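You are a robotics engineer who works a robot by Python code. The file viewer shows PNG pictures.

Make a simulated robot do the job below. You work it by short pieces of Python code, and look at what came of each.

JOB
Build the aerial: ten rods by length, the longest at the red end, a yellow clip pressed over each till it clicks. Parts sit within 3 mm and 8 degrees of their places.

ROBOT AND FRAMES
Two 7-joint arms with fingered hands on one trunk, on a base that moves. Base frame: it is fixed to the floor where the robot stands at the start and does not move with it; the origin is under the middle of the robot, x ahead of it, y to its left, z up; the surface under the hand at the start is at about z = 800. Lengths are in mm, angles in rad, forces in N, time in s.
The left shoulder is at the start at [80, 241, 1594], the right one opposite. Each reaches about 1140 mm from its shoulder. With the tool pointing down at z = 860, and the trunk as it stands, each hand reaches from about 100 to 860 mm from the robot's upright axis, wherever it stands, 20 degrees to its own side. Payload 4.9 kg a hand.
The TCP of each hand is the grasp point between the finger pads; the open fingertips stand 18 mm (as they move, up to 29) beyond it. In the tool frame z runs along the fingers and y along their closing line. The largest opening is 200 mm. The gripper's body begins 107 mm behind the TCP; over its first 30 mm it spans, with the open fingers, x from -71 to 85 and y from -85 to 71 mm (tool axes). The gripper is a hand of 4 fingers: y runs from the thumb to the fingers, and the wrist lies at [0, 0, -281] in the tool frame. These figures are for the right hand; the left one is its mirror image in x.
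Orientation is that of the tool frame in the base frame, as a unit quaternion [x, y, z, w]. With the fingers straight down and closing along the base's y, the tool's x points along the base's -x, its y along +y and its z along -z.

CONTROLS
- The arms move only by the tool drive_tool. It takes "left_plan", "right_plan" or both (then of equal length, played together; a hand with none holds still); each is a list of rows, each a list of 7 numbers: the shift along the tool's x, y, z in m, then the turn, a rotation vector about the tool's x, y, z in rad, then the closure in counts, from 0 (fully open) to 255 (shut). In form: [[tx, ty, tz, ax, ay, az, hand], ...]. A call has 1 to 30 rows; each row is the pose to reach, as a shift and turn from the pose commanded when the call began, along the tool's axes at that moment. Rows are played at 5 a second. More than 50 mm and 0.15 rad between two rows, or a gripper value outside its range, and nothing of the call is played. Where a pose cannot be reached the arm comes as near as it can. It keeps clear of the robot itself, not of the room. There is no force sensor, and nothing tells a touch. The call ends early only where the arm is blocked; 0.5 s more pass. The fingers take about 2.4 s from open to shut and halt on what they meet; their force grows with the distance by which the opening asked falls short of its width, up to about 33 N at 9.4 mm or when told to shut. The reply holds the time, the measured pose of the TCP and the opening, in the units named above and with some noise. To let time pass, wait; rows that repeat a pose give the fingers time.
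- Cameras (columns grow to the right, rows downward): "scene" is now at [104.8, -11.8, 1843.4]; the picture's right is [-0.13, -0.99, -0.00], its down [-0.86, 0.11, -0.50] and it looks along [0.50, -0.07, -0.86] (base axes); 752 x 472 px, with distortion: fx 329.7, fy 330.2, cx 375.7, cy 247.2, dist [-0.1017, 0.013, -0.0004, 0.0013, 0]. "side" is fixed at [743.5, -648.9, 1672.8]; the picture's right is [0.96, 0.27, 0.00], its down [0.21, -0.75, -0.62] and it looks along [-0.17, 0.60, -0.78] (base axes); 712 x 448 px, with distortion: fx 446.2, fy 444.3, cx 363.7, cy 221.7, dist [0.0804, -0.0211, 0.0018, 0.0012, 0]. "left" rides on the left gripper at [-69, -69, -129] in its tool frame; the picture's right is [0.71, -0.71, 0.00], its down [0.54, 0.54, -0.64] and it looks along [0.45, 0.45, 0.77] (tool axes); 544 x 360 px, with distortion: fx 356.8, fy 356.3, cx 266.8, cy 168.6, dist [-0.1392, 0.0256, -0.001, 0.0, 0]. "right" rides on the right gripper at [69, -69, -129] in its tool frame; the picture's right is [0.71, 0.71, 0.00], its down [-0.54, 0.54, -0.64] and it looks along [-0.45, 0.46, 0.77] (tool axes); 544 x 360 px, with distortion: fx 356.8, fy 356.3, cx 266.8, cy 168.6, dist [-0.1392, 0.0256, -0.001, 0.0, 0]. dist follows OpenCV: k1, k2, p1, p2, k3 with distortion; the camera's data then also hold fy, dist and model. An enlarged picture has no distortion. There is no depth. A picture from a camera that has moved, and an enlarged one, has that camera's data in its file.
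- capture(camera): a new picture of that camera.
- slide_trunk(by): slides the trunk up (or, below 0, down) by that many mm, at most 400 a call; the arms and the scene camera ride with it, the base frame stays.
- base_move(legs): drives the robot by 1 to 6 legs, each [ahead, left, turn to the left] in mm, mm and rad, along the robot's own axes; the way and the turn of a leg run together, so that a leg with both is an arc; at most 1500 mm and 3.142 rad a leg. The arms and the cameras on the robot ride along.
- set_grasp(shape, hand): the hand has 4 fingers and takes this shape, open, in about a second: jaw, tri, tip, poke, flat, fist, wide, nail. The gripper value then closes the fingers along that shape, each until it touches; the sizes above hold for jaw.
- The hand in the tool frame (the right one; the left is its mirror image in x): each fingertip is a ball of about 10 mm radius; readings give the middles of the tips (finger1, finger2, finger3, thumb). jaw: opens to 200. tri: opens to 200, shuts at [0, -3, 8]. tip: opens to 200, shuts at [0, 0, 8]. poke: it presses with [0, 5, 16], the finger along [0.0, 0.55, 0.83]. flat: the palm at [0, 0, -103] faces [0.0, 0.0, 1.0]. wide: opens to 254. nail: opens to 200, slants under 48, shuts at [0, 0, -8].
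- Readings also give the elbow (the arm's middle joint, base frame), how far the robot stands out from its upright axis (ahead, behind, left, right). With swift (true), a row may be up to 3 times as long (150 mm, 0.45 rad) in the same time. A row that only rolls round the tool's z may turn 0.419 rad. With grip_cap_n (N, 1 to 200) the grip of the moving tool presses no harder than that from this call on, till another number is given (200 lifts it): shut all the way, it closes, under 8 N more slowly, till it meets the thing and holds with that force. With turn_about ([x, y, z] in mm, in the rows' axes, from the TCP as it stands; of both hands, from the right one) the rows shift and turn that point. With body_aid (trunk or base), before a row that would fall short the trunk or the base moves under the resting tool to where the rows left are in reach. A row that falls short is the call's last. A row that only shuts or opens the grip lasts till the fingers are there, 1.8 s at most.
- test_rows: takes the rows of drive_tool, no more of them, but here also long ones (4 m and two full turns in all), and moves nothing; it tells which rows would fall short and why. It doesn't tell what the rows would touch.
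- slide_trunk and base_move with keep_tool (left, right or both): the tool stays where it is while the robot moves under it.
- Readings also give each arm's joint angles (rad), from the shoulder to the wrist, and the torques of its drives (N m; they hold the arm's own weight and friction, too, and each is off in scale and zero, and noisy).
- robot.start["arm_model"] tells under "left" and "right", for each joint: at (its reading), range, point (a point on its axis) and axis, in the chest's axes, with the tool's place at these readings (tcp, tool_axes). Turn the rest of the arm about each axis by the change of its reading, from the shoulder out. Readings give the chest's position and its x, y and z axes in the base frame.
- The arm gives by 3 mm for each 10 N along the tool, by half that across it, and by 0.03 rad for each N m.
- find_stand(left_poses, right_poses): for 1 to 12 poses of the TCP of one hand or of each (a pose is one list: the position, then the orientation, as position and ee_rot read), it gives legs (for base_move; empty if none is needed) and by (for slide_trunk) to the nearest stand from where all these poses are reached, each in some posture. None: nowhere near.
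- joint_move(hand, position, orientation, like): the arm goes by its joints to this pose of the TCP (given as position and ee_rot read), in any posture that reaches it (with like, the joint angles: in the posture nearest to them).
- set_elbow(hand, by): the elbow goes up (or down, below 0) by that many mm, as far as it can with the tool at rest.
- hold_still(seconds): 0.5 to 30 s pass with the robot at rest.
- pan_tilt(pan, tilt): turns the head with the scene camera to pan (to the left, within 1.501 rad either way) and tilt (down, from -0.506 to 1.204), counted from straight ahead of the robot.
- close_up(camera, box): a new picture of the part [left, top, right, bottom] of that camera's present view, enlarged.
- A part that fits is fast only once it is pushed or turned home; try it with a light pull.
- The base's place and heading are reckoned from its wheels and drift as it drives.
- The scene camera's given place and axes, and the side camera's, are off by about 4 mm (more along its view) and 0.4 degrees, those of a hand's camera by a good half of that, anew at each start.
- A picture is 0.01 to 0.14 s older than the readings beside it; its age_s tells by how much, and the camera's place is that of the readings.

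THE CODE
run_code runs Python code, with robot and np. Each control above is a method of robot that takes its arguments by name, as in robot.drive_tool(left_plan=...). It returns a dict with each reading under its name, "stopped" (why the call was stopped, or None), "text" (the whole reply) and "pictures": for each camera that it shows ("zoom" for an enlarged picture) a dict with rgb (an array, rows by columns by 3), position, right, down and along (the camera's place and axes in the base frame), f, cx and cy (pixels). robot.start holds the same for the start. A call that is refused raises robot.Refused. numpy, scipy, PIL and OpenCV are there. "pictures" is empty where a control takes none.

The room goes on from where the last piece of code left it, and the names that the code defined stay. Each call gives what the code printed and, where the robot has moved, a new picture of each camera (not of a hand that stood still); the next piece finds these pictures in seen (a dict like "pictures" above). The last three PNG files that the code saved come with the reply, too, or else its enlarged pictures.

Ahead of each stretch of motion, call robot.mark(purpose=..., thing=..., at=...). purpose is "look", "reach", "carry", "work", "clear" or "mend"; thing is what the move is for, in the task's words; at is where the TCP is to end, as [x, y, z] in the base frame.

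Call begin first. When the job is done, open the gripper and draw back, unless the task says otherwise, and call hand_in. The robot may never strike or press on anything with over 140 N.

Request:
begin()

```text
The code runs in /workdir/runs/start0.
time_s: 0.0
left_position: [667.9, 111.7, 1050.9]
left_ee_rot: [0.0, 1.0, 0.001, 0.0]
left_finger_gap: 199.9
left_shape: jaw
left_fingertips: [[-109.6, -0.7, 8.1], [-0.1, 109.7, 8.5], [110.6, -0.1, 8.3], [-0.2, -110.2, 7.3]]
left_joint angles: [-0.248, 0.386, 0.045, 1.63, -0.019, -2.012, 1.77]
left_joint torques: [0.16, 27.5, -0.88, 12.36, 0.31, 0.07, -0.17]
left_elbow: [281.7, 192.8, 1195.6]
right_position: [633.3, -490.9, 1061.4]
right_ee_rot: [0.0, 1.0, 0.0, -0.001]
right_finger_gap: 199.8
right_shape: jaw
right_fingertips: [[109.3, 0.7, 8.2], [-0.4, 109.2, 8.3], [-109.8, 0.6, 8.2], [-0.2, -109.6, 7.4]]
right_joint angles: [1.0, 0.515, -0.799, 1.63, 0.393, -1.972, -1.679]
right_joint torques: [-0.67, 24.45, 5.17, 11.72, 0.24, 0.12, -0.18]
right_elbow: [238.5, -430.5, 1218.3]
trunk travel left (down, up): [-611.0, 229.0]
robot x, y, heading: [0.9, -2.2, -0.001]
stands out: [789.0, 300.0, 333.0, 612.0]
chest position: [7.8, -2.5, 1593.9]
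chest axes: [[1.0, 0.0, -0.0041], [0.0, 1.0, 0.0015], [0.0041, -0.0015, 1.0]]
head pan, tilt: [-0.133, 1.038]
at 0 s; pictures: scene, right, left, side
```

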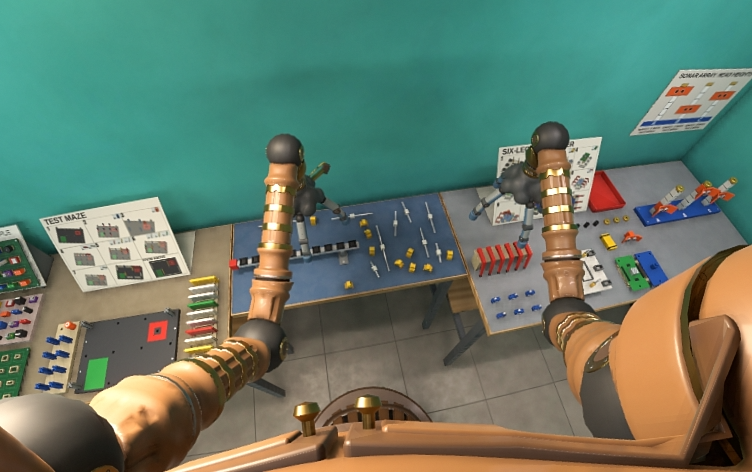

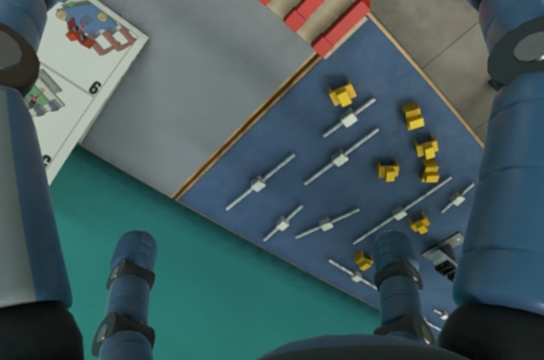

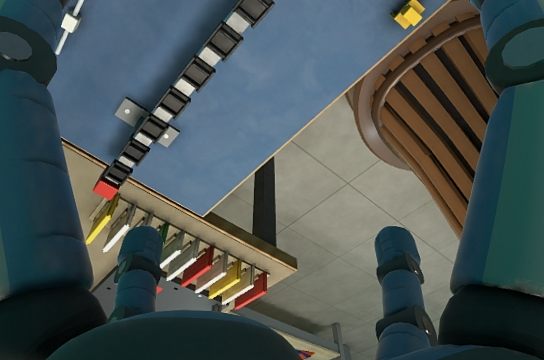

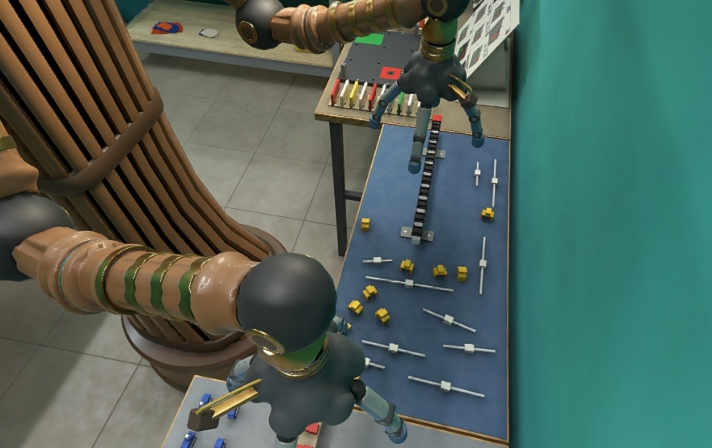

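```python
print(robot.start.keys())
print(robot.start['text'])
print(robot.start['arm_model'])
from PIL import Image
import cv2
def save(p,name):
    Image.fromarray(p['rgb']).save(name)
Z={}
r=robot.close_up(camera='side',box=[340,100,530,270]);Z['s1']=r['pictures']['zoom'];save(Z['s1'],'s1.png')
r=robot.close_up(camera='side',box=[330,230,530,420]);Z['s2']=r['pictures']['zoom'];save(Z['s2'],'s2.png')
r=robot.close_up(camera='scene',box=[220,190,480,320]);Z['c1']=r['pictures']['zoom'];save(Z['c1'],'c1.png')
print(r['text'])
print({k:(v if k!='rgb' else v.shape) for k,v in Z['c1'].items()})
```

```text
dict_keys(['stopped', 'text', 'time_s', 'left_position', 'left_ee_rot', 'left_finger_gap', 'left_shape', 'left_fingertips', 'left_joint angles', 'left_joint torques', 'left_elbow', 'right_position', 'right_ee_rot', 'right_finger_gap', 'right_shape', 'right_fingertips', 'right_joint angles', 'right_joint torques', 'right_elbow', 'trunk travel left (down, up)', 'robot x, y, heading', 'stands out', 'chest position', 'chest axes', 'head pan, tilt', 'pictures', 'arm_model'])
time_s: 0.0
left_position: [667.9, 111.7, 1050.9]
left_ee_rot: [0.0, 1.0, 0.001, 0.0]
left_finger_gap: 199.9
left_shape: jaw
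left_fingertips: [[-109.6, -0.7, 8.1], [-0.1, 109.7, 8.5], [110.6, -0.1, 8.3], [-0.2, -110.2, 7.3]]
left_joint angles: [-0.248, 0.386, 0.045, 1.63, -0.019, -2.012, 1.77]
left_joint torques: [0.16, 27.5, -0.88, 12.36, 0.31, 0.07, -0.17]
left_elbow: [281.7, 192.8, 1195.6]
right_position: [633.3, -490.9, 1061.4]
right_ee_rot: [0.0, 1.0, 0.0, -0.001]
right_finger_gap: 199.8
right_shape: jaw
right_fingertips: [[109.3, 0.7, 8.2], [-0.4, 109.2, 8.3], [-109.8, 0.6, 8.2], [-0.2, -109.6, 7.4]]
right_joint angles: [1.0, 0.515, -0.799, 1.63, 0.393, -1.972, -1.679]
right_joint torques: [-0.67, 24.45, 5.17, 11.72, 0.24, 0.12, -0.18]
right_elbow: [238.5, -430.5, 1218.3]
trunk travel left (down, up): [-611.0, 229.0]
robot x, y, heading: [0.9, -2.2, -0.001]
stands out: [789.0, 300.0, 333.0, 612.0]
chest position: [7.8, -2.5, 1593.9]
chest axes: [[1.0, 0.0, -0.0041], [0.0, 1.0, 0.0015], [0.0041, -0.0015, 1.0]]
head pan, tilt: [-0.133, 1.038]
{'left': {'at': [-0.24784, 0.38519, 0.04485, 1.63084, -0.01868, -2.01254, 1.76907], 'range': [[-1.8675, 1.8675], [-1.15192, 2.16421], [-2.56563, 2.56563], [0.03491, 2.56563], [-2.86234, 2.86234], [-2.00713, 2.00713], [-3.00197, 3.00197]], 'point': [[73.0, 243.5, 110.4], [73.5, 243.4, 0.1], [122.9, 230.8, -124.0], [275.6, 193.9, -397.9], [409.8, 166.2, -377.8], [657.7, 116.5, -256.0], [658.2, 116.3, -326.0]], 'axis': [[-0.0041, 0.0015, 1.0], [-0.2453, -0.9695, 0.0005], [-0.3681, 0.0936, 0.9251], [-0.2049, -0.9786, 0.0175], [-0.8832, 0.1772, -0.4342], [-0.197, -0.9804, 0.0006], [-0.0071, 0.0021, 1.0]], 'slides': [False, False, False, False, False, False, False], 'tcp': [659.7, 115.9, -536.7], 'tool_axes': [[-1.0, 0.0, -0.0071], [0.0, 1.0, -0.0021], [0.0071, -0.0021, -1.0]]}, 'right': {'at': [1.00025, 0.514, -0.80006, 1.62944, 0.39322, -1.97187, -1.67866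], 'range': [[-1.8675, 1.8675], [-1.15192, 2.16421], [-2.56563, 2.56563], [0.03491, 2.56563], [-2.86234, 2.86234], [-2.00713, 2.00713], [-3.00197, 3.00197]], 'point': [[73.0, -238.3, 111.1], [73.5, -238.5, 0.8], [109.6, -294.2, -115.8], [232.3, -429.3, -373.5], [366.3, -459.7, -356.1], [622.4, -487.2, -244.7], [622.9, -487.3, -314.7]], 'axis': [[0.0041, -0.0015, -1.0], [-0.8416, -0.54, -0.0026], [0.2691, -0.4152, -0.869], [-0.2504, -0.9014, 0.3531], [0.9126, -0.098, 0.397], [-0.1075, -0.9942, 0.0015], [0.0069, -0.0023, -1.0]], 'slides': [False, False, False, False, False, False, False], 'tcp': [624.4, -487.8, -525.4], 'tool_axes': [[-1.0, -0.0003, -0.0069], [-0.0002, 1.0, -0.0023], [0.0069, -0.0023, -1.0]]}}
2.82 times; it has an f, cx and cy of its own
{'position': array([ 104.8,  -11.8, 1843.4]), 'right': array([-0.1321, -0.9912, -0.001 ]), 'down': array([-0.856 ,  0.1146, -0.5042]), 'along': array([ 0.4999, -0.0658, -0.8636]), 'f': 930.8, 'cx': 453.4, 'cy': 212.8, 'age_s': 0.045, 'rgb': (472, 752, 3)}
at 0 s; pictures: s1.png, s2.png, c1.png
```

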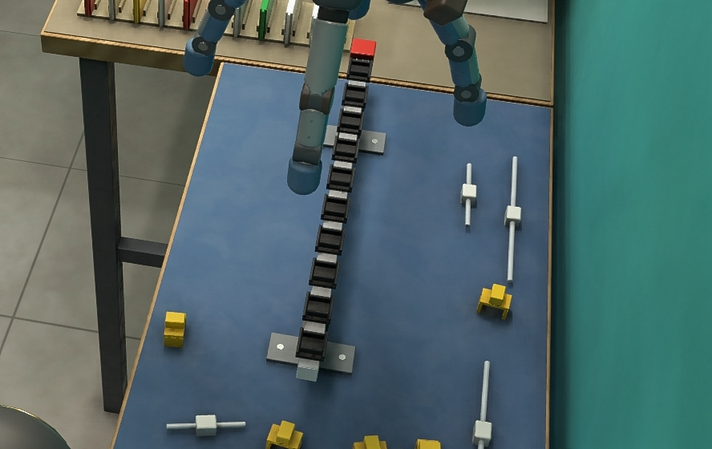

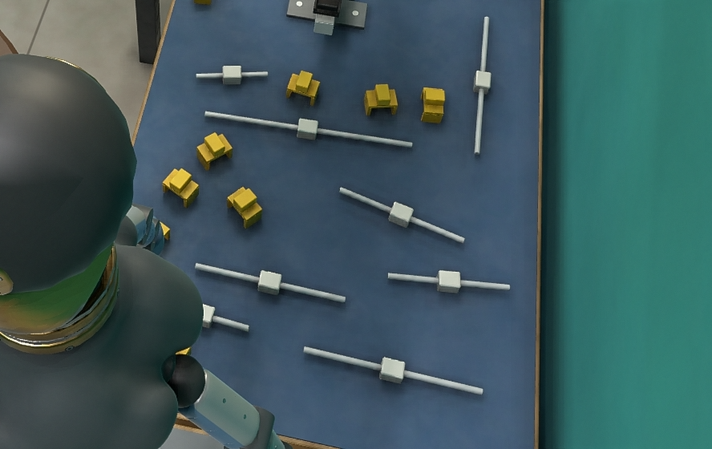

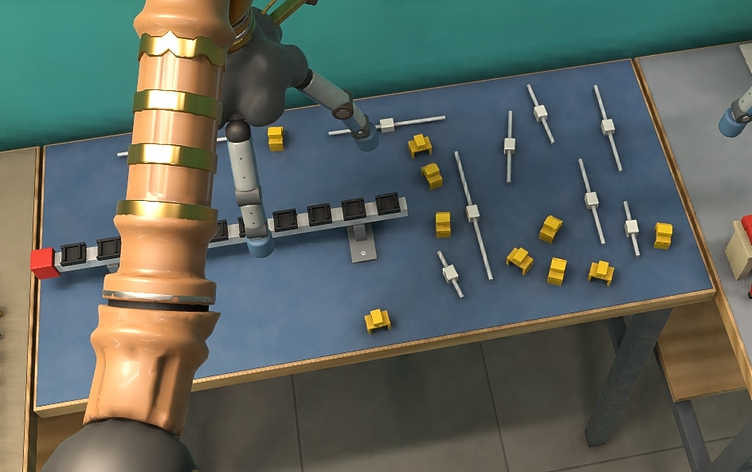

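```python
def zoom(cam,box,name):
    r=robot.close_up(camera=cam,box=box);p=r['pictures']['zoom'];Z[name]=p;save(p,name+'.png');return p
zoom('scene',[300,235,400,298],'c2')
zoom('side',[385,195,485,258],'s3')
zoom('left',[90,60,230,210],'l1')
```

```text
at 0 s; pictures: c2.png, s3.png, l1.png
```

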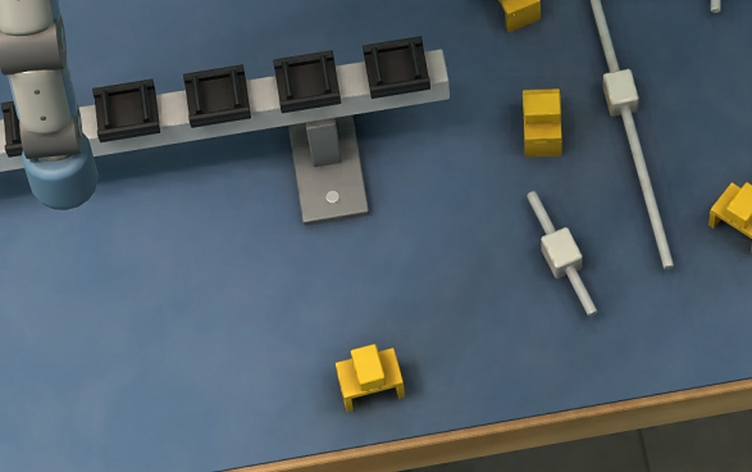

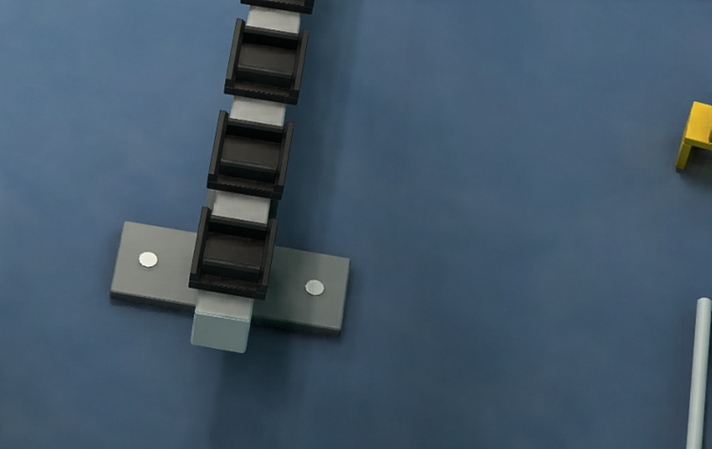

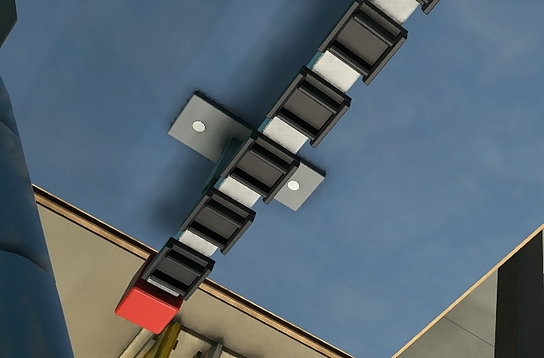

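```python
zoom('side',[385,245,480,305],'s4')
zoom('right',[310,70,460,200],'r1')
zoom('left',[150,0,290,100],'l2')
```

```text
at 0 s; pictures: s4.png, r1.png, l2.png
```

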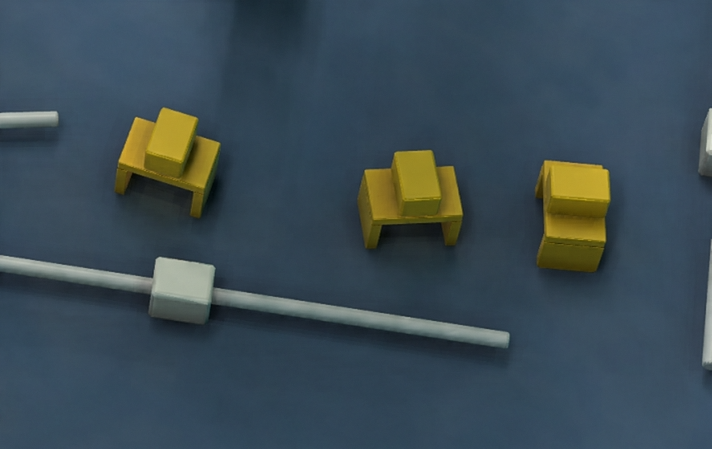

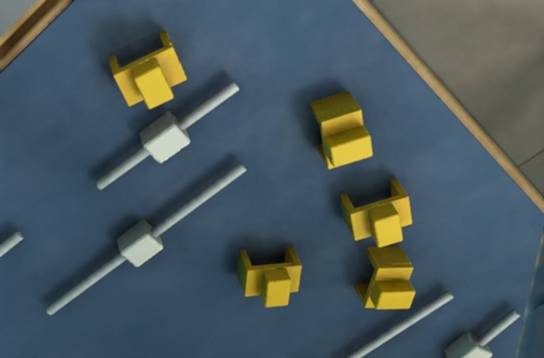

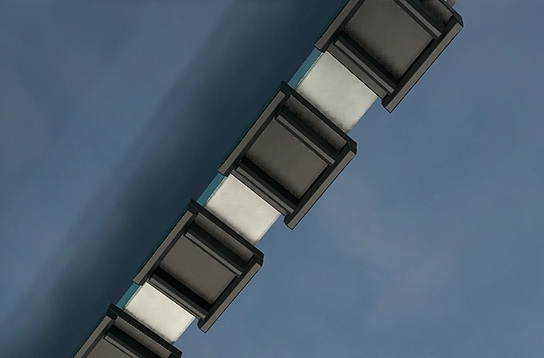

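```python
zoom('left',[190,20,260,66],'l3')
zoom('left',[135,80,205,150],'l4')
zoom('scene',[325,238,365,263],'c3')
```

```text
at 0 s; pictures: l3.png, l4.png, c3.png
```

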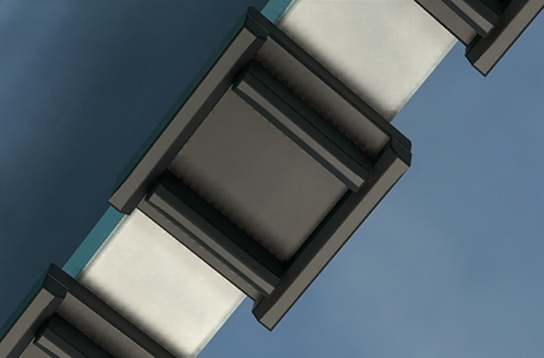

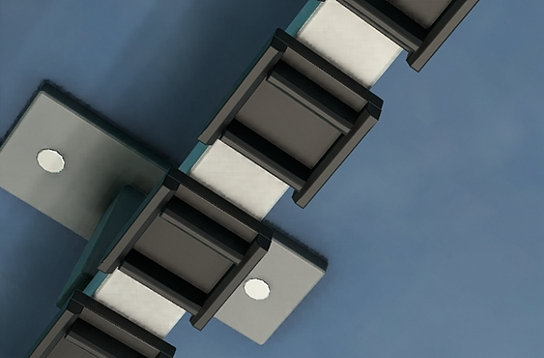

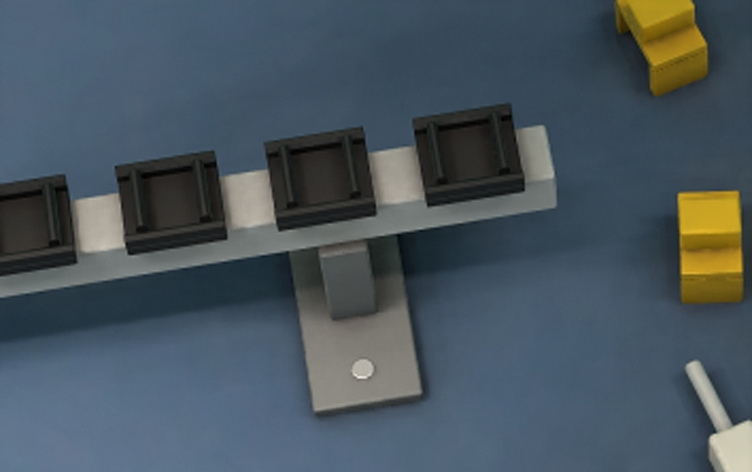

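```python
from scipy.spatial.transform import Rotation as R
from scipy.optimize import least_squares
np.set_printoptions(precision=2,suppress=True,linewidth=150)
for k,p in robot.start['pictures'].items():
    print(k,{a:(b if a!='rgb' else b.shape) for a,b in p.items()})
def camR(p):
    M=np.array([p['right'],p['down'],p['along']],float)
    U,S,Vt=np.linalg.svd(M);return U@Vt
def Kd(p):
    fx=p.get('fx',p['f']);fy=p.get('fy',fx)
    return np.array([[fx,0,p['cx']],[0,fy,p['cy']],[0,0,1.]]),np.array(p.get('dist',[0,0,0,0,0]),float)
def ray(p,u,v):
    K,d=Kd(p)
    x=cv2.undistortPoints(np.array([[[u,v]]],float),K,d)[0,0]
    r=camR(p).T@np.array([x[0],x[1],1.]);return np.array(p['position'],float),r/np.linalg.norm(r)
def onz(p,u,v,z):
    o,d=ray(p,u,v);return o+d*(z-o[2])/d[2]
def proj(p,X):
    X=np.atleast_2d(np.array(X,float));K,d=Kd(p)
    Xc=(X-np.array(p['position']))@camR(p).T
    return cv2.projectPoints(Xc,np.zeros(3),np.zeros(3),K,d)[0][:,0]
def tri(obs):
    A=np.zeros((3,3));b=np.zeros(3);rs=[]
    for p,u,v in obs:
        o,d=ray(p,u,v);P=np.eye(3)-np.outer(d,d);A+=P;b+=P@o;rs.append((o,P))
    X=np.linalg.solve(A,b);return X,[round(float(np.linalg.norm(P@(X-o))),1) for o,P in rs]
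print(tri([(Z['c2'],332.5,197),(Z['s3'],148,259.5)]))
print(tri([(Z['s1'],346,357),(Z['s3'],314.5,287.5)]))
print(onz(Z['l1'],198,126,805),onz(Z['l1'],293,185,805),onz(Z['s1'],374,141,805))
print(tri([(Z['l1'],198,126),(Z['s1'],374,141)]))
print(tri([(Z['c2'],669,267),(Z['s2'],206,114)]))
```

```text
scene {'position': array([ 104.8,  -11.8, 1843.4]), 'right': array([-0.13, -0.99, -0.  ]), 'down': array([-0.86,  0.11, -0.5 ]), 'along': array([ 0.5 , -0.07, -0.86]), 'f': 329.7, 'cx': 375.7, 'cy': 247.2, 'fy': 330.2, 'dist': array([-0.1 ,  0.01, -0.  ,  0.  ,  0.  ]), 'model': 'radial', 'age_s': 0.045, 'rgb': (472, 752, 3)}
right {'position': array([ 563.9, -560.2, 1191.4]), 'right': array([-0.71,  0.71,  0.  ]), 'down': array([0.54, 0.54, 0.64]), 'along': array([ 0.45,  0.46, -0.77]), 'f': 356.8, 'cx': 266.8, 'cy': 168.6, 'fy': 356.3, 'dist': array([-0.14,  0.03, -0.  ,  0.  ,  0.  ]), 'model': 'radial', 'age_s': 0.039, 'rgb': (360, 544, 3)}
left {'position': array([ 736.4,   42.6, 1182.2]), 'right': array([-0.71, -0.71, -0.  ]), 'down': array([-0.54,  0.54,  0.64]), 'along': array([-0.46,  0.46, -0.77]), 'f': 356.8, 'cx': 266.8, 'cy': 168.6, 'fy': 356.3, 'dist': array([-0.14,  0.03, -0.  ,  0.  ,  0.  ]), 'model': 'radial', 'age_s': 0.043, 'rgb': (360, 544, 3)}
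side {'position': array([ 743.5, -648.9, 1672.8]), 'right': array([0.96, 0.27, 0.  ]), 'down': array([ 0.21, -0.75, -0.62]), 'along': array([-0.17,  0.6 , -0.78]), 'f': 446.2, 'cx': 363.7, 'cy': 221.7, 'fy': 444.3, 'dist': array([ 0.08, -0.02,  0.  ,  0.  ,  0.  ]), 'model': 'radial', 'age_s': 0.104, 'rgb': (448, 712, 3)}
(array([665.44,  27.9 , 795.72]), [2.6, 2.6])
(array([ 743.5, -648.9, 1672.8]), [0.0, 0.0])
[701.16 324.51 805.  ] [643.4  320.62 805.  ] [703.07 318.02 805.  ]
(array([701.03, 335.75, 789.49]), [1.3, 1.3])
(array([ 607.15, -127.03,  796.31]), [2.0, 2.0])
at 0 s; pictures: none, as the robot has not moved
```

```python
def grid(p,name,step=50):
    im=p['rgb'].copy()
    for x in range(0,im.shape[1],step):
        cv2.line(im,(x,0),(x,6),(255,0,0),1);cv2.putText(im,str(x),(x+2,16),0,0.35,(255,0,0),1)
    for y in range(0,im.shape[0],step):
        cv2.line(im,(0,y),(6,y),(255,0,0),1);cv2.putText(im,str(y),(8,y+4),0,0.35,(255,0,0),1)
    Image.fromarray(im).save(name)
def zq(cam,box):
    return robot.close_up(camera=cam,box=box)['pictures']['zoom']
def ortho(ps,z,xr,yr,res=0.25):
    # top view: columns = -y , rows = -x
    xs=np.arange(xr[1],xr[0],-res);ys=np.arange(yr[1],yr[0],-res)
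    XX,YY=np.meshgrid(xs,ys,indexing='ij')
    P=np.stack([XX,YY,np.full_like(XX,z)],-1)
    out=np.zeros(XX.shape+(3,),np.uint8);best=np.full(XX.shape,-1.)
    for p in ps:
        K,d=Kd(p);C=(P-p['position'])@camR(p).T
        x=C[...,0]/C[...,2];y=C[...,1]/C[...,2]
        r2=x*x+y*y;f=1+d[0]*r2+d[1]*r2*r2
        xd=x*f+2*d[2]*x*y+d[3]*(r2+2*x*x);yd=y*f+d[2]*(r2+2*y*y)+2*d[3]*x*y
        u=(K[0,0]*xd+K[0,2]).astype(np.float32);v=(K[1,1]*yd+K[1,2]).astype(np.float32)
        h,w=p['rgb'].shape[:2]
        m=np.minimum(np.minimum(u,w-1-u),np.minimum(v,h-1-v))
        im=cv2.remap(p['rgb'],u,v,cv2.INTER_LINEAR)
        s=(m>best)&(m>0);out[s]=im[s];best[s]=m[s]
    return out
T0={}
T0['scene']=[zq('scene',[x,y,x+120,y+75]) for x in (222,290,360) for y in (193,240)]
T0['side']=[zq('side',[x,y,x+115,y+72]) for x in (335,410) for y in (105,160,215,270,325,370)]
T0['right']=[zq('right',[x,y,x+130,y+86]) for x in (210,290,370) for y in (70,135,200,260)]
T0['left']=[zq('left',[x,y,x+130,y+86]) for x in (40,110,180,330) for y in (0,65,130)]
for k in T0: print(k,T0[k][0]['f'])
for k in ['scene','side','right']:
    Image.fromarray(ortho(T0[k],800,(520,900),(-420,450),0.6)).save('o_'+k+'.png')
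```

```text
scene 1995.6
side 2772.7
right 1458.9
left 1265.8
at 0 s; pictures: o_scene.png, o_side.png, o_right.png
```

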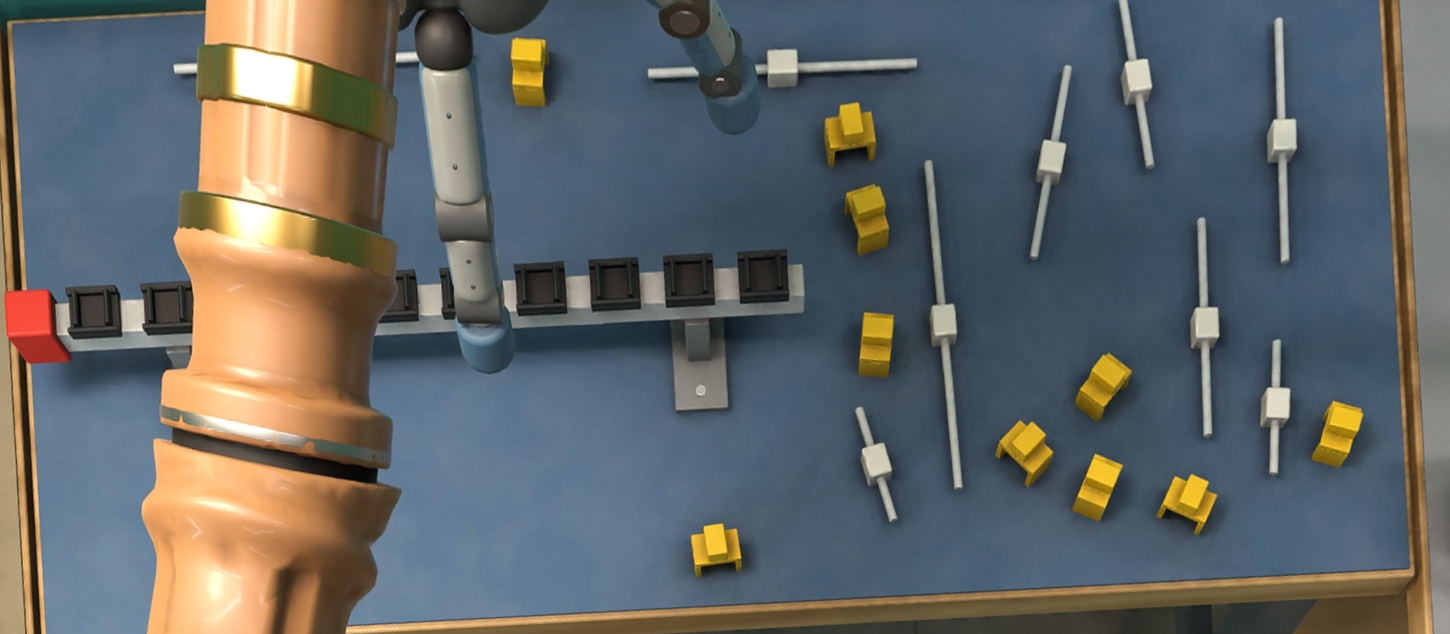

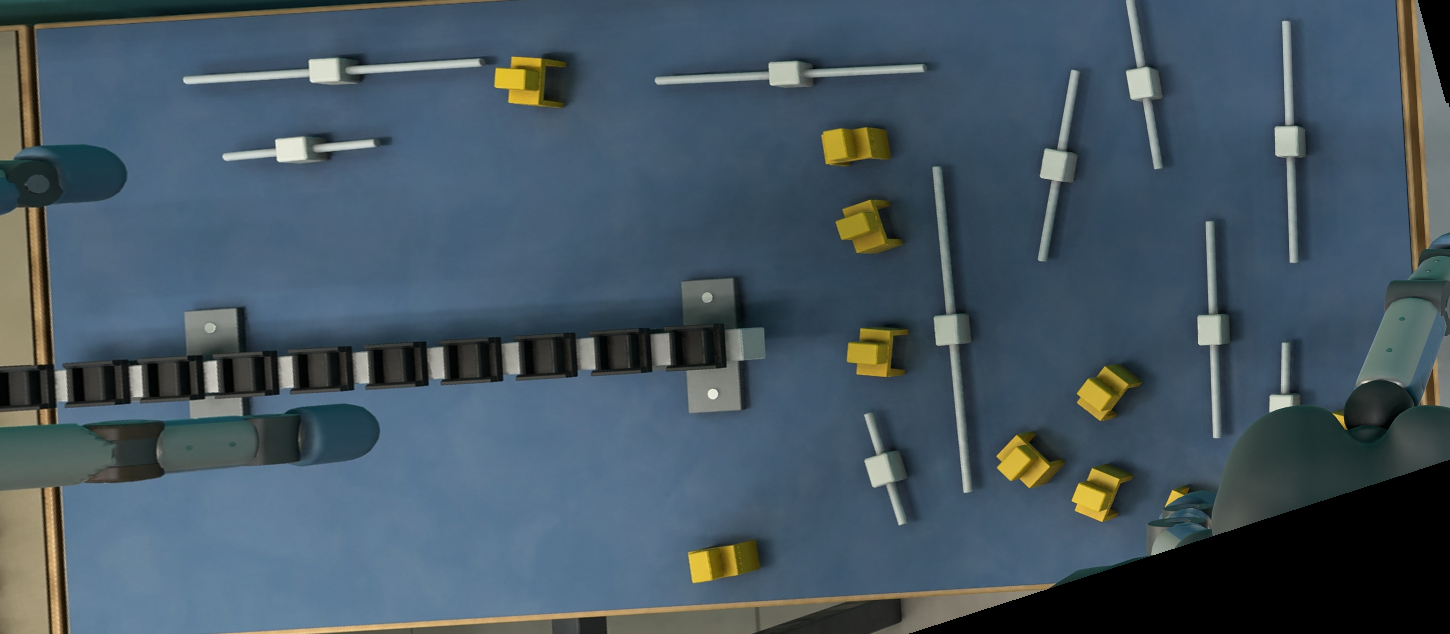

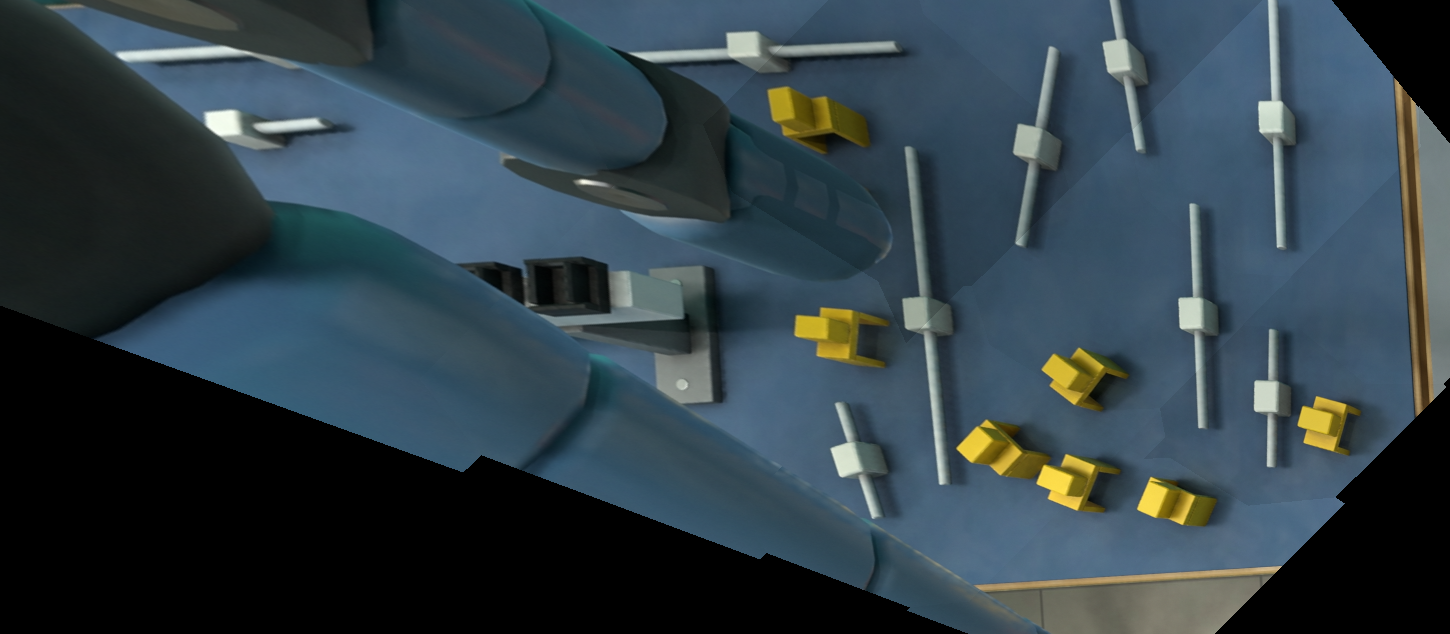

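```python
def sample(p,P):
    K,d=Kd(p);C=(P-p['position'])@camR(p).T
    x=C[...,0]/C[...,2];y=C[...,1]/C[...,2]
    r2=x*x+y*y;f=1+d[0]*r2+d[1]*r2*r2
    xd=x*f+2*d[2]*x*y+d[3]*(r2+2*x*x);yd=y*f+d[2]*(r2+2*y*y)+2*d[3]*x*y
    u=(K[0,0]*xd+K[0,2]).astype(np.float32);v=(K[1,1]*yd+K[1,2]).astype(np.float32)
    return cv2.remap(p['rgb'],u,v,cv2.INTER_LINEAR)
S0=robot.start['pictures']
def wallview(p,xw):
    ys=np.arange(900,-700,-2.);zs=np.arange(1500,650,-2.)
    ZZ,YY=np.meshgrid(zs,ys,indexing='ij')
    P=np.stack([xw-0.04*YY,YY,ZZ],-1)
    im=sample(p,P).astype(np.float32)
    m=((im[...,1]>im[...,0]*1.6)&(im[...,1]>im[...,2]*0.98)&(im[...,1]>25)).astype(np.uint8)
    m=cv2.erode(m,np.ones((7,7))).astype(np.float32)
    g=np.log(im[...,1]+im[...,2]+1)
    a=cv2.GaussianBlur(g*m,(0,0),3)/(cv2.GaussianBlur(m,(0,0),3)+1e-6)
    b=cv2.GaussianBlur(g*m,(0,0),14)/(cv2.GaussianBlur(m,(0,0),14)+1e-6)
    return (a-b)*m,m
ims=[np.clip(128+wallview(S0[k],930)[0]*5000,0,255).astype(np.uint8) for k in ('scene','side')]
Image.fromarray(np.vstack(ims)).save('wall.png')
for xw in range(880,1100,10):
    a,m1=wallview(S0['scene'],xw);b,m2=wallview(S0['side'],xw);m=cv2.erode((m1*m2).astype(np.uint8),np.ones((15,15)))>0
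    print(xw,round(np.corrcoef(np.clip(a[m],-.02,.02),np.clip(b[m],-.02,.02))[0,1],3),end=' | ')
zoom('side',[400,0,620,140],'w1');zoom('scene',[560,40,752,240],'w2')
```

```text
880 -0.02 | 890 -0.066 | 900 -0.067 | 910 0.132 | 920 0.385 | 930 0.549 | 940 0.445 | 950 0.197 | 960 0.044 | 970 -0.056 | 980 -0.096 | 990 -0.091 | 1000 -0.045 | 1010 -0.011 | 1020 -0.017 | 1030 -0.034 | 1040 -0.061 | 1050 -0.076 | 1060 -0.066 | 1070 -0.03 | 1080 0.005 | 1090 0.03 |
at 0 s; pictures: wall.png, w1.png, w2.png
```

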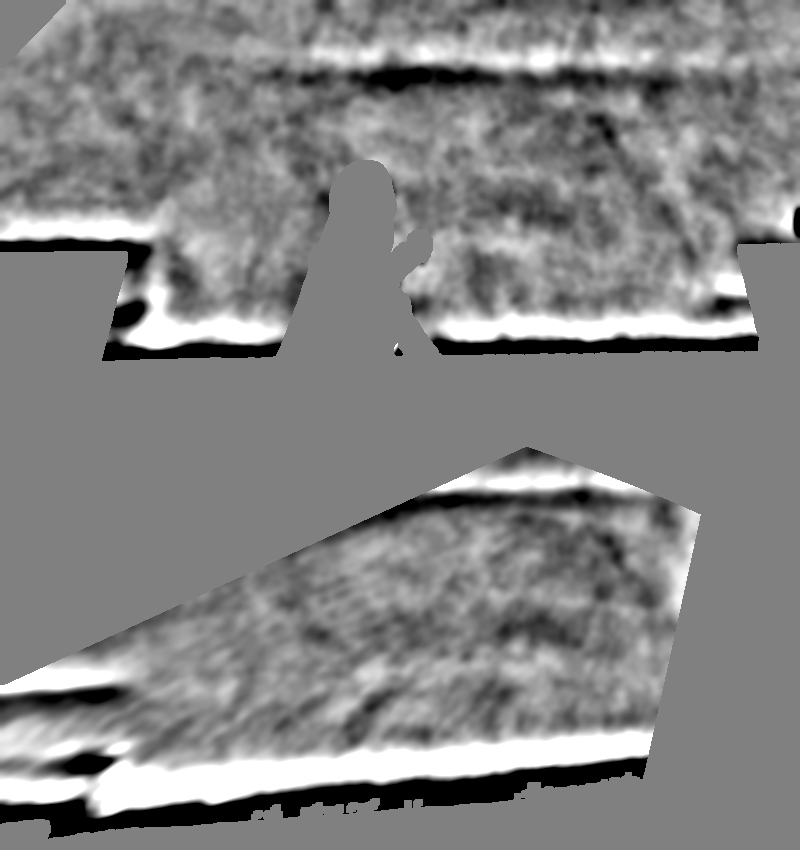

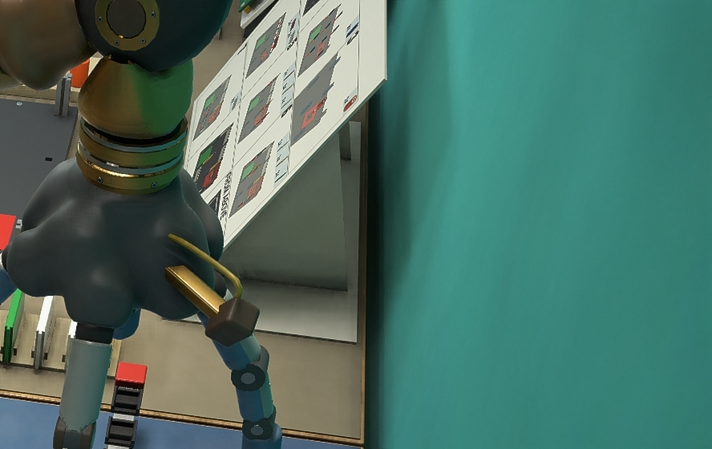

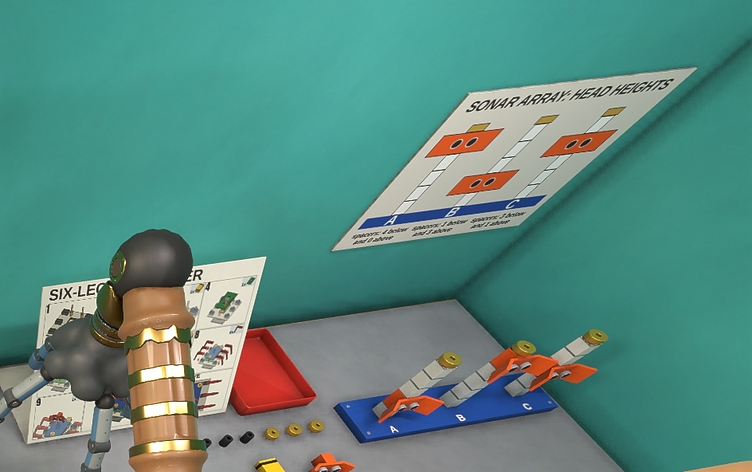

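```python
lib=r'''
import numpy as np, cv2
from PIL import Image
from scipy.spatial.transform import Rotation as R
from scipy.optimize import least_squares
from scipy.ndimage import map_coordinates, gaussian_filter1d
def camR(p):
    M=np.array([p['right'],p['down'],p['along']],float)
    U,S,Vt=np.linalg.svd(M);return U@Vt
def Kd(p):
    fx=p['f'];fy=p.get('fy',fx)
    return np.array([[fx,0,p['cx']],[0,fy,p['cy']],[0,0,1.]]),np.array(p.get('dist',[0,0,0,0,0]),float)
def pj(p,X,Rc=None,pos=None):
    if Rc is None: Rc=camR(p);pos=p['position']
    C=(np.asarray(X,float)-pos)@Rc.T
    x=C[...,0]/C[...,2];y=C[...,1]/C[...,2]
    if 'dist' in p:
        d=p['dist'];r2=x*x+y*y;f=1+d[0]*r2+d[1]*r2*r2
        x,y=x*f+2*d[2]*x*y+d[3]*(r2+2*x*x),y*f+d[2]*(r2+2*y*y)+2*d[3]*x*y
    return np.stack([p['f']*x+p['cx'],p.get('fy',p['f'])*y+p['cy']],-1)
def box(x0,x1,y0,y1,z0,z1):
    return np.array([[x,y,z] for x in (x0,x1) for y in (y0,y1) for z in (z0,z1)],float)
def cylx(x0,x1,r,zc,n=16):
    a=np.arange(n)*2*np.pi/n
    return np.array([[x,r*np.cos(t),zc+r*np.sin(t)] for x in (x0,x1) for t in a])
def Rz(a): 
    c,s=np.cos(a),np.sin(a);return np.array([[c,-s,0],[s,c,0],[0,0,1.]])
def chan(p,kind):
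    key='_'+kind
    if key not in p:
        im=p['rgb'].astype(np.float32)
        if kind=='yellow': g=im[...,0]-im[...,2]
        elif kind=='white': g=im[...,0]
        elif kind=='dark': g=-im[...,2]
        elif kind=='red': g=im[...,0]-im[...,1]
        elif kind=='grey': g=im.mean(-1)
        p[key]=cv2.GaussianBlur(g,(0,0),0.8)
    return p[key]
def sil_samples(p,parts,step=5,Rc=None,pos=None,occ=()):
    """returns list of (part,i,j,t), pixel pos, outward normal"""
    uv=[pj(p,V,Rc,pos).astype(np.float32) for V in parts]
    hi=[cv2.convexHull(u,returnPoints=False)[:,0] for u in uv]
    hulls=[u[h] for u,h in zip(uv,hi)]
    oc=[cv2.convexHull(pj(p,V,Rc,pos).astype(np.float32)) for V in occ]
    H,W=p['rgb'].shape[:2];out=[]
    for k,(u,h) in enumerate(zip(uv,hi)):
        c=u.mean(0)
        for i,j in zip(h,np.roll(h,-1)):
            e=u[j]-u[i];L=np.linalg.norm(e)
            if L<1.0: continue
            n=np.array([e[1],-e[0]])/L
            if n@(u[i]-c)<0: n=-n
            m=int(min(max(1,L//step),25))
            for t in (np.arange(m)+.5)/m:
                q=u[i]+t*e
                if not(4<q[0]<W-5 and 4<q[1]<H-5): continue
                qq=q+n*2.0
                if any(cv2.pointPolygonTest(hulls[l],(float(qq[0]),float(qq[1])),False)>=0 for l in range(len(uv)) if l!=k): continue
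                if any(cv2.pointPolygonTest(o,(float(q[0]),float(q[1])),True)>=-3 for o in oc): continue
                out.append((k,i,j,t,q[0],q[1],n[0],n[1]))
    return np.array(out).reshape(-1,8)
def search(p,S,kind,rng,thr=4.0):
    if len(S)==0: return S,np.zeros((0,2))
    g=chan(p,kind);s=np.arange(-rng-2,rng+2.01,0.5)
    X=S[:,4:5]+S[:,6:7]*s;Y=S[:,5:6]+S[:,7:8]*s
    v=map_coordinates(g,[Y,X],order=1,mode='nearest')
    d=-gaussian_filter1d(v,1.5,axis=1,order=1,mode='nearest')*2
    if kind=='grey': d=np.abs(d)
    w=np.exp(-0.5*(s/(rng*0.9))**2)
    k=np.argmax((d*w)[:,2:-2],1)+2
    r=np.arange(len(S))
    for _ in range(3):
        k=np.clip(k+(d[r,k+1]>d[r,k]).astype(int)-(d[r,k-1]>d[r,k]).astype(int),1,len(s)-2)
    a,b,c=d[r,k-1],d[r,k],d[r,k+1]
    off=s[k]+0.5*np.clip(0.5*(a-c)/(a-2*b+c-1e-9),-1,1)
    ok=(b>thr)&(np.abs(off)<rng+0.5)
    Q=S[:,4:6]+S[:,6:8]*off[:,None]
    return S[ok],Q[ok]
def resid(p,parts,S,Q,Rc=None,pos=None):
    if len(S)==0: return np.zeros(0)
    offs=np.cumsum([0]+[len(V) for V in parts]);uv=pj(p,np.vstack(parts),Rc,pos)
    o=offs[S[:,0].astype(int)]
    A=uv[o+S[:,1].astype(int)];B=uv[o+S[:,2].astype(int)]
    e=B-A;n=np.stack([e[:,1],-e[:,0]],1);n/=np.linalg.norm(n,axis=1)[:,None]+1e-9
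    n*=np.sign((n*S[:,6:8]).sum(1))[:,None]
    return ((Q-A)*n).sum(1)
BE=[(0,1),(2,3),(4,5),(6,7),(0,2),(1,3),(4,6),(5,7),(0,4),(1,5),(2,6),(3,7)]
def draw(p,parts,im=None,col=(255,0,0),Rc=None,pos=None,sc=1,wire=False):
    if im is None: im=cv2.resize(p['rgb'],None,fx=sc,fy=sc,interpolation=cv2.INTER_CUBIC)
    for V in parts:
        u=(pj(p,V,Rc,pos)+0.5)*sc-0.5
        if np.abs(u).max()>2e4: continue
        if wire and len(V)==8:
            for i,j in BE: cv2.line(im,tuple((u[i]*16).astype(int).tolist()),tuple((u[j]*16).astype(int).tolist()),col,1,cv2.LINE_AA,4)
        else:
            h=cv2.convexHull(u.astype(np.float32));cv2.polylines(im,[(h*16).astype(np.int32)],True,col,1,cv2.LINE_AA,4)
    return im
def put(parts,x,y,z,a):
    M=Rz(a);return [V@M.T+np.array([x,y,z]) for V in parts]
'''
open('lib.py','w').write(lib);exec(lib)
def o2w(c,r): return np.array([900-0.6*r,450-0.6*c])
ends={'side':{'A':((184,80),(485,62)),'B':((223,157),(380,143)),'C':((655,80),(926,68)),'D':((937,167),(967,492)),'E':((869,413),(902,524)),'F':((1076,70),(1042,261)),'G':((1130,-2),(1158,168)),'H':((1286,21),(1293,262)),'I':((1210,221),(1217,437))},
'scene':{'C':((648,74),(917,64)),'D':((929,161),(958,488)),'E':((860,408),(893,519)),'F':((1067,66),(1033,259)),'G':((1122,-4),(1150,166)),'H':((1278,18),(1285,262)),'I':((1201,218),(1208,436)),'J':((1277,340),(1274,473))},
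'right':{'D':((910,147),(944,484)),'E':((841,403),(878,517)),'F':((1053,47),(1021,246)),'I':((1194,204),(1202,428)),'J':((1273,329),(1271,466))}}
obs=[]
for c in ends:
    for k,(a,b) in ends[c].items():
        for i,e in enumerate((a,b)):
            X=np.r_[o2w(*e),800];d=X-S0[c]['position'];obs.append((c,k,i,d/np.linalg.norm(d)))
cams=['scene','side','right'];keys=sorted({(k,i) for c,k,i,d in obs})
sig={'scene':(4,.007),'side':(4,.007),'right':(2.3,.004),'left':(2.3,.004)}
def f(x):
    cp=x[:18].reshape(3,6);z=x[18];P=x[19:].reshape(-1,2);r=[]
    for c,k,i,d in obs:
        q=cp[cams.index(c)];o=S0[c]['position']+q[:3];dd=R.from_rotvec(q[3:]).apply(d)
        X=o+dd*(z-o[2])/dd[2];r+=list((X[:2]-P[keys.index((k,i))])/0.6)
    for c,q in zip(cams,cp): r+=list(q[:3]/sig[c][0]*1.5)+list(q[3:]/sig[c][1]*1.5)
    return np.array(r)
x0=np.r_[np.zeros(18),805,np.tile([750,0],len(keys))]
s=least_squares(f,x0,loss='soft_l1');print(s.x[18],s.x[:18].reshape(3,6)*[1,1,1,57.3,57.3,57.3],np.std(s.fun))
CP={c:s.x[:18].reshape(3,6)[i] for i,c in enumerate(cams)};CP['left']=np.zeros(6)
P=s.x[19:].reshape(-1,2);rods={}
for k in 'ABCDEFGHIJ':
    a,b=P[keys.index((k,0))],P[keys.index((k,1))];d=a-b
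    rods[k]=np.r_[(a+b)/2,np.arctan2(d[1],d[0]),np.linalg.norm(d)];print(k,rods[k][:2],np.degrees(rods[k][2]).round(1),rods[k][3].round(1))
```

```text
812.561811497522 [[ 1.53 -2.11  0.57 -0.51 -0.09  0.14]
 [-0.13  0.16  4.24  0.06 -0.    0.01]
 [-0.41  0.52 -1.17 -0.14  0.29 -0.05]] 0.5082482018592196
A [856.15 242.72] 93.4 179.6
B [809.15 262.35] 95.1 93.9
C [854.25 -28.83] 92.6 160.7
D [ 702.77 -124.82] 5.3 194.7
E [619.86 -85.29] 16.9 68.8
F [ 799.99 -188.33] -9.8 116.0
G [ 848.94 -239.15] 9.4 102.5
H [ 814.36 -325.85] 1.7 144.4
I [ 702.69 -280.44] 1.9 129.1
J [ 655.66 -322.88] -1.1 79.1
at 0 s; pictures: none, as the robot has not moved
```

```python
def corr(p,q):
    p2=dict(p);M=R.from_rotvec(q[3:]).as_matrix();Rc=camR(p)@M.T
    p2['right'],p2['down'],p2['along']=Rc;p2['position']=p['position']+q[:3];return p2
def rodparts(L,D): 
    hl,hw,hh,rr,zc=D
    return [box(-hl/2,hl/2,-hw/2,hw/2,0,hh),cylx(-L/2,0,rr,zc),cylx(0,L/2,rr,zc)]
def clipparts(D):
    pl,pw,ph,pt,lt,tl,tw,th=D   # x = long axis (along the boom when placed)
    return [box(-pl/2,pl/2,-pw/2,pw/2,ph-pt,ph),box(-pl/2,-pl/2+lt,-pw/2,pw/2,0,ph),box(pl/2-lt,pl/2,-pw/2,pw/2,0,ph),box(-tl/2,tl/2,-tw/2,tw/2,ph,ph+th)]
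def zoomat(cam,X,half,full=None):
    p=(full or S0)[cam];u=pj(p,np.array(X,float));H,W=p['rgb'].shape[:2]
    hw=half;hh=half*H/W
    b=[u[0]-hw,u[1]-hh,u[0]+hw,u[1]+hh]
    b=[int(round(max(0,b[0]))),int(round(max(0,b[1]))),int(round(min(W,b[2]))),int(round(min(H,b[3])))]
    return zq(cam,b)
def crop(p,X,n=110,sc=2,parts=None,wire=True):
    u=pj(p,np.array(X,float));im=draw(p,parts or [],sc=sc,wire=wire)
    im=cv2.copyMakeBorder(im,n*sc*2,n*sc*2,n*sc*2,n*sc*2,cv2.BORDER_CONSTANT)
    c=np.clip((u*sc).astype(int),-n*sc,[im.shape[1]-n*sc*3,im.shape[0]-n*sc*3])+n*sc*2
    return im[c[1]-n*sc:c[1]+n*sc,c[0]-n*sc:c[0]+n*sc]
zt=805.5
clips0={'K1':(530,80,0),'K2':(853,142,92),'K3':(868,226,15),'K4':(878,350,-3),'K5':(717,556,94),'K6':(1026,458,50),'K7':(1104,390,-35),'K8':(1099,492,-20),'K9':(1187,508,68),'K10':(1338,438,-15)}
clips={}
for k,(c,r_,a) in clips0.items():
    X=np.r_[o2w(c,r_),800];o=S0['scene']['position'];d=R.from_rotvec(CP['scene'][3:]).apply(X-o);o=o+CP['scene'][:3]
    X=o+d*(zt+14-o[2])/d[2];clips[k]=np.r_[X[:2],np.radians(a)]
CD=np.array([28,18,18,3,3,10,18,11.])
views={}
for k in clips:
    X=np.r_[clips[k][:2],zt+14];views[k]={}
    for c in ('scene','side','right'):
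        if c=='side' and k in('K9','K10'): continue
        if c=='right' and k in('K1','K2','K3','K5'): continue
        views[k][c]=zoomat(c,X,{'scene':60,'side':58,'right':45}[c])
rows=[]
for c in ('scene','side','right'):
    rows.append(np.hstack([crop(corr(views[k][c],CP[c]),np.r_[clips[k][:2],zt+14],70,2,put(clipparts(CD),*clips[k][:2],zt,clips[k][2])) for k in ('K4','K6','K7','K8')]))
Image.fromarray(np.vstack(rows)).save('a.png')
```

```text
at 0 s; pictures: a.png
```

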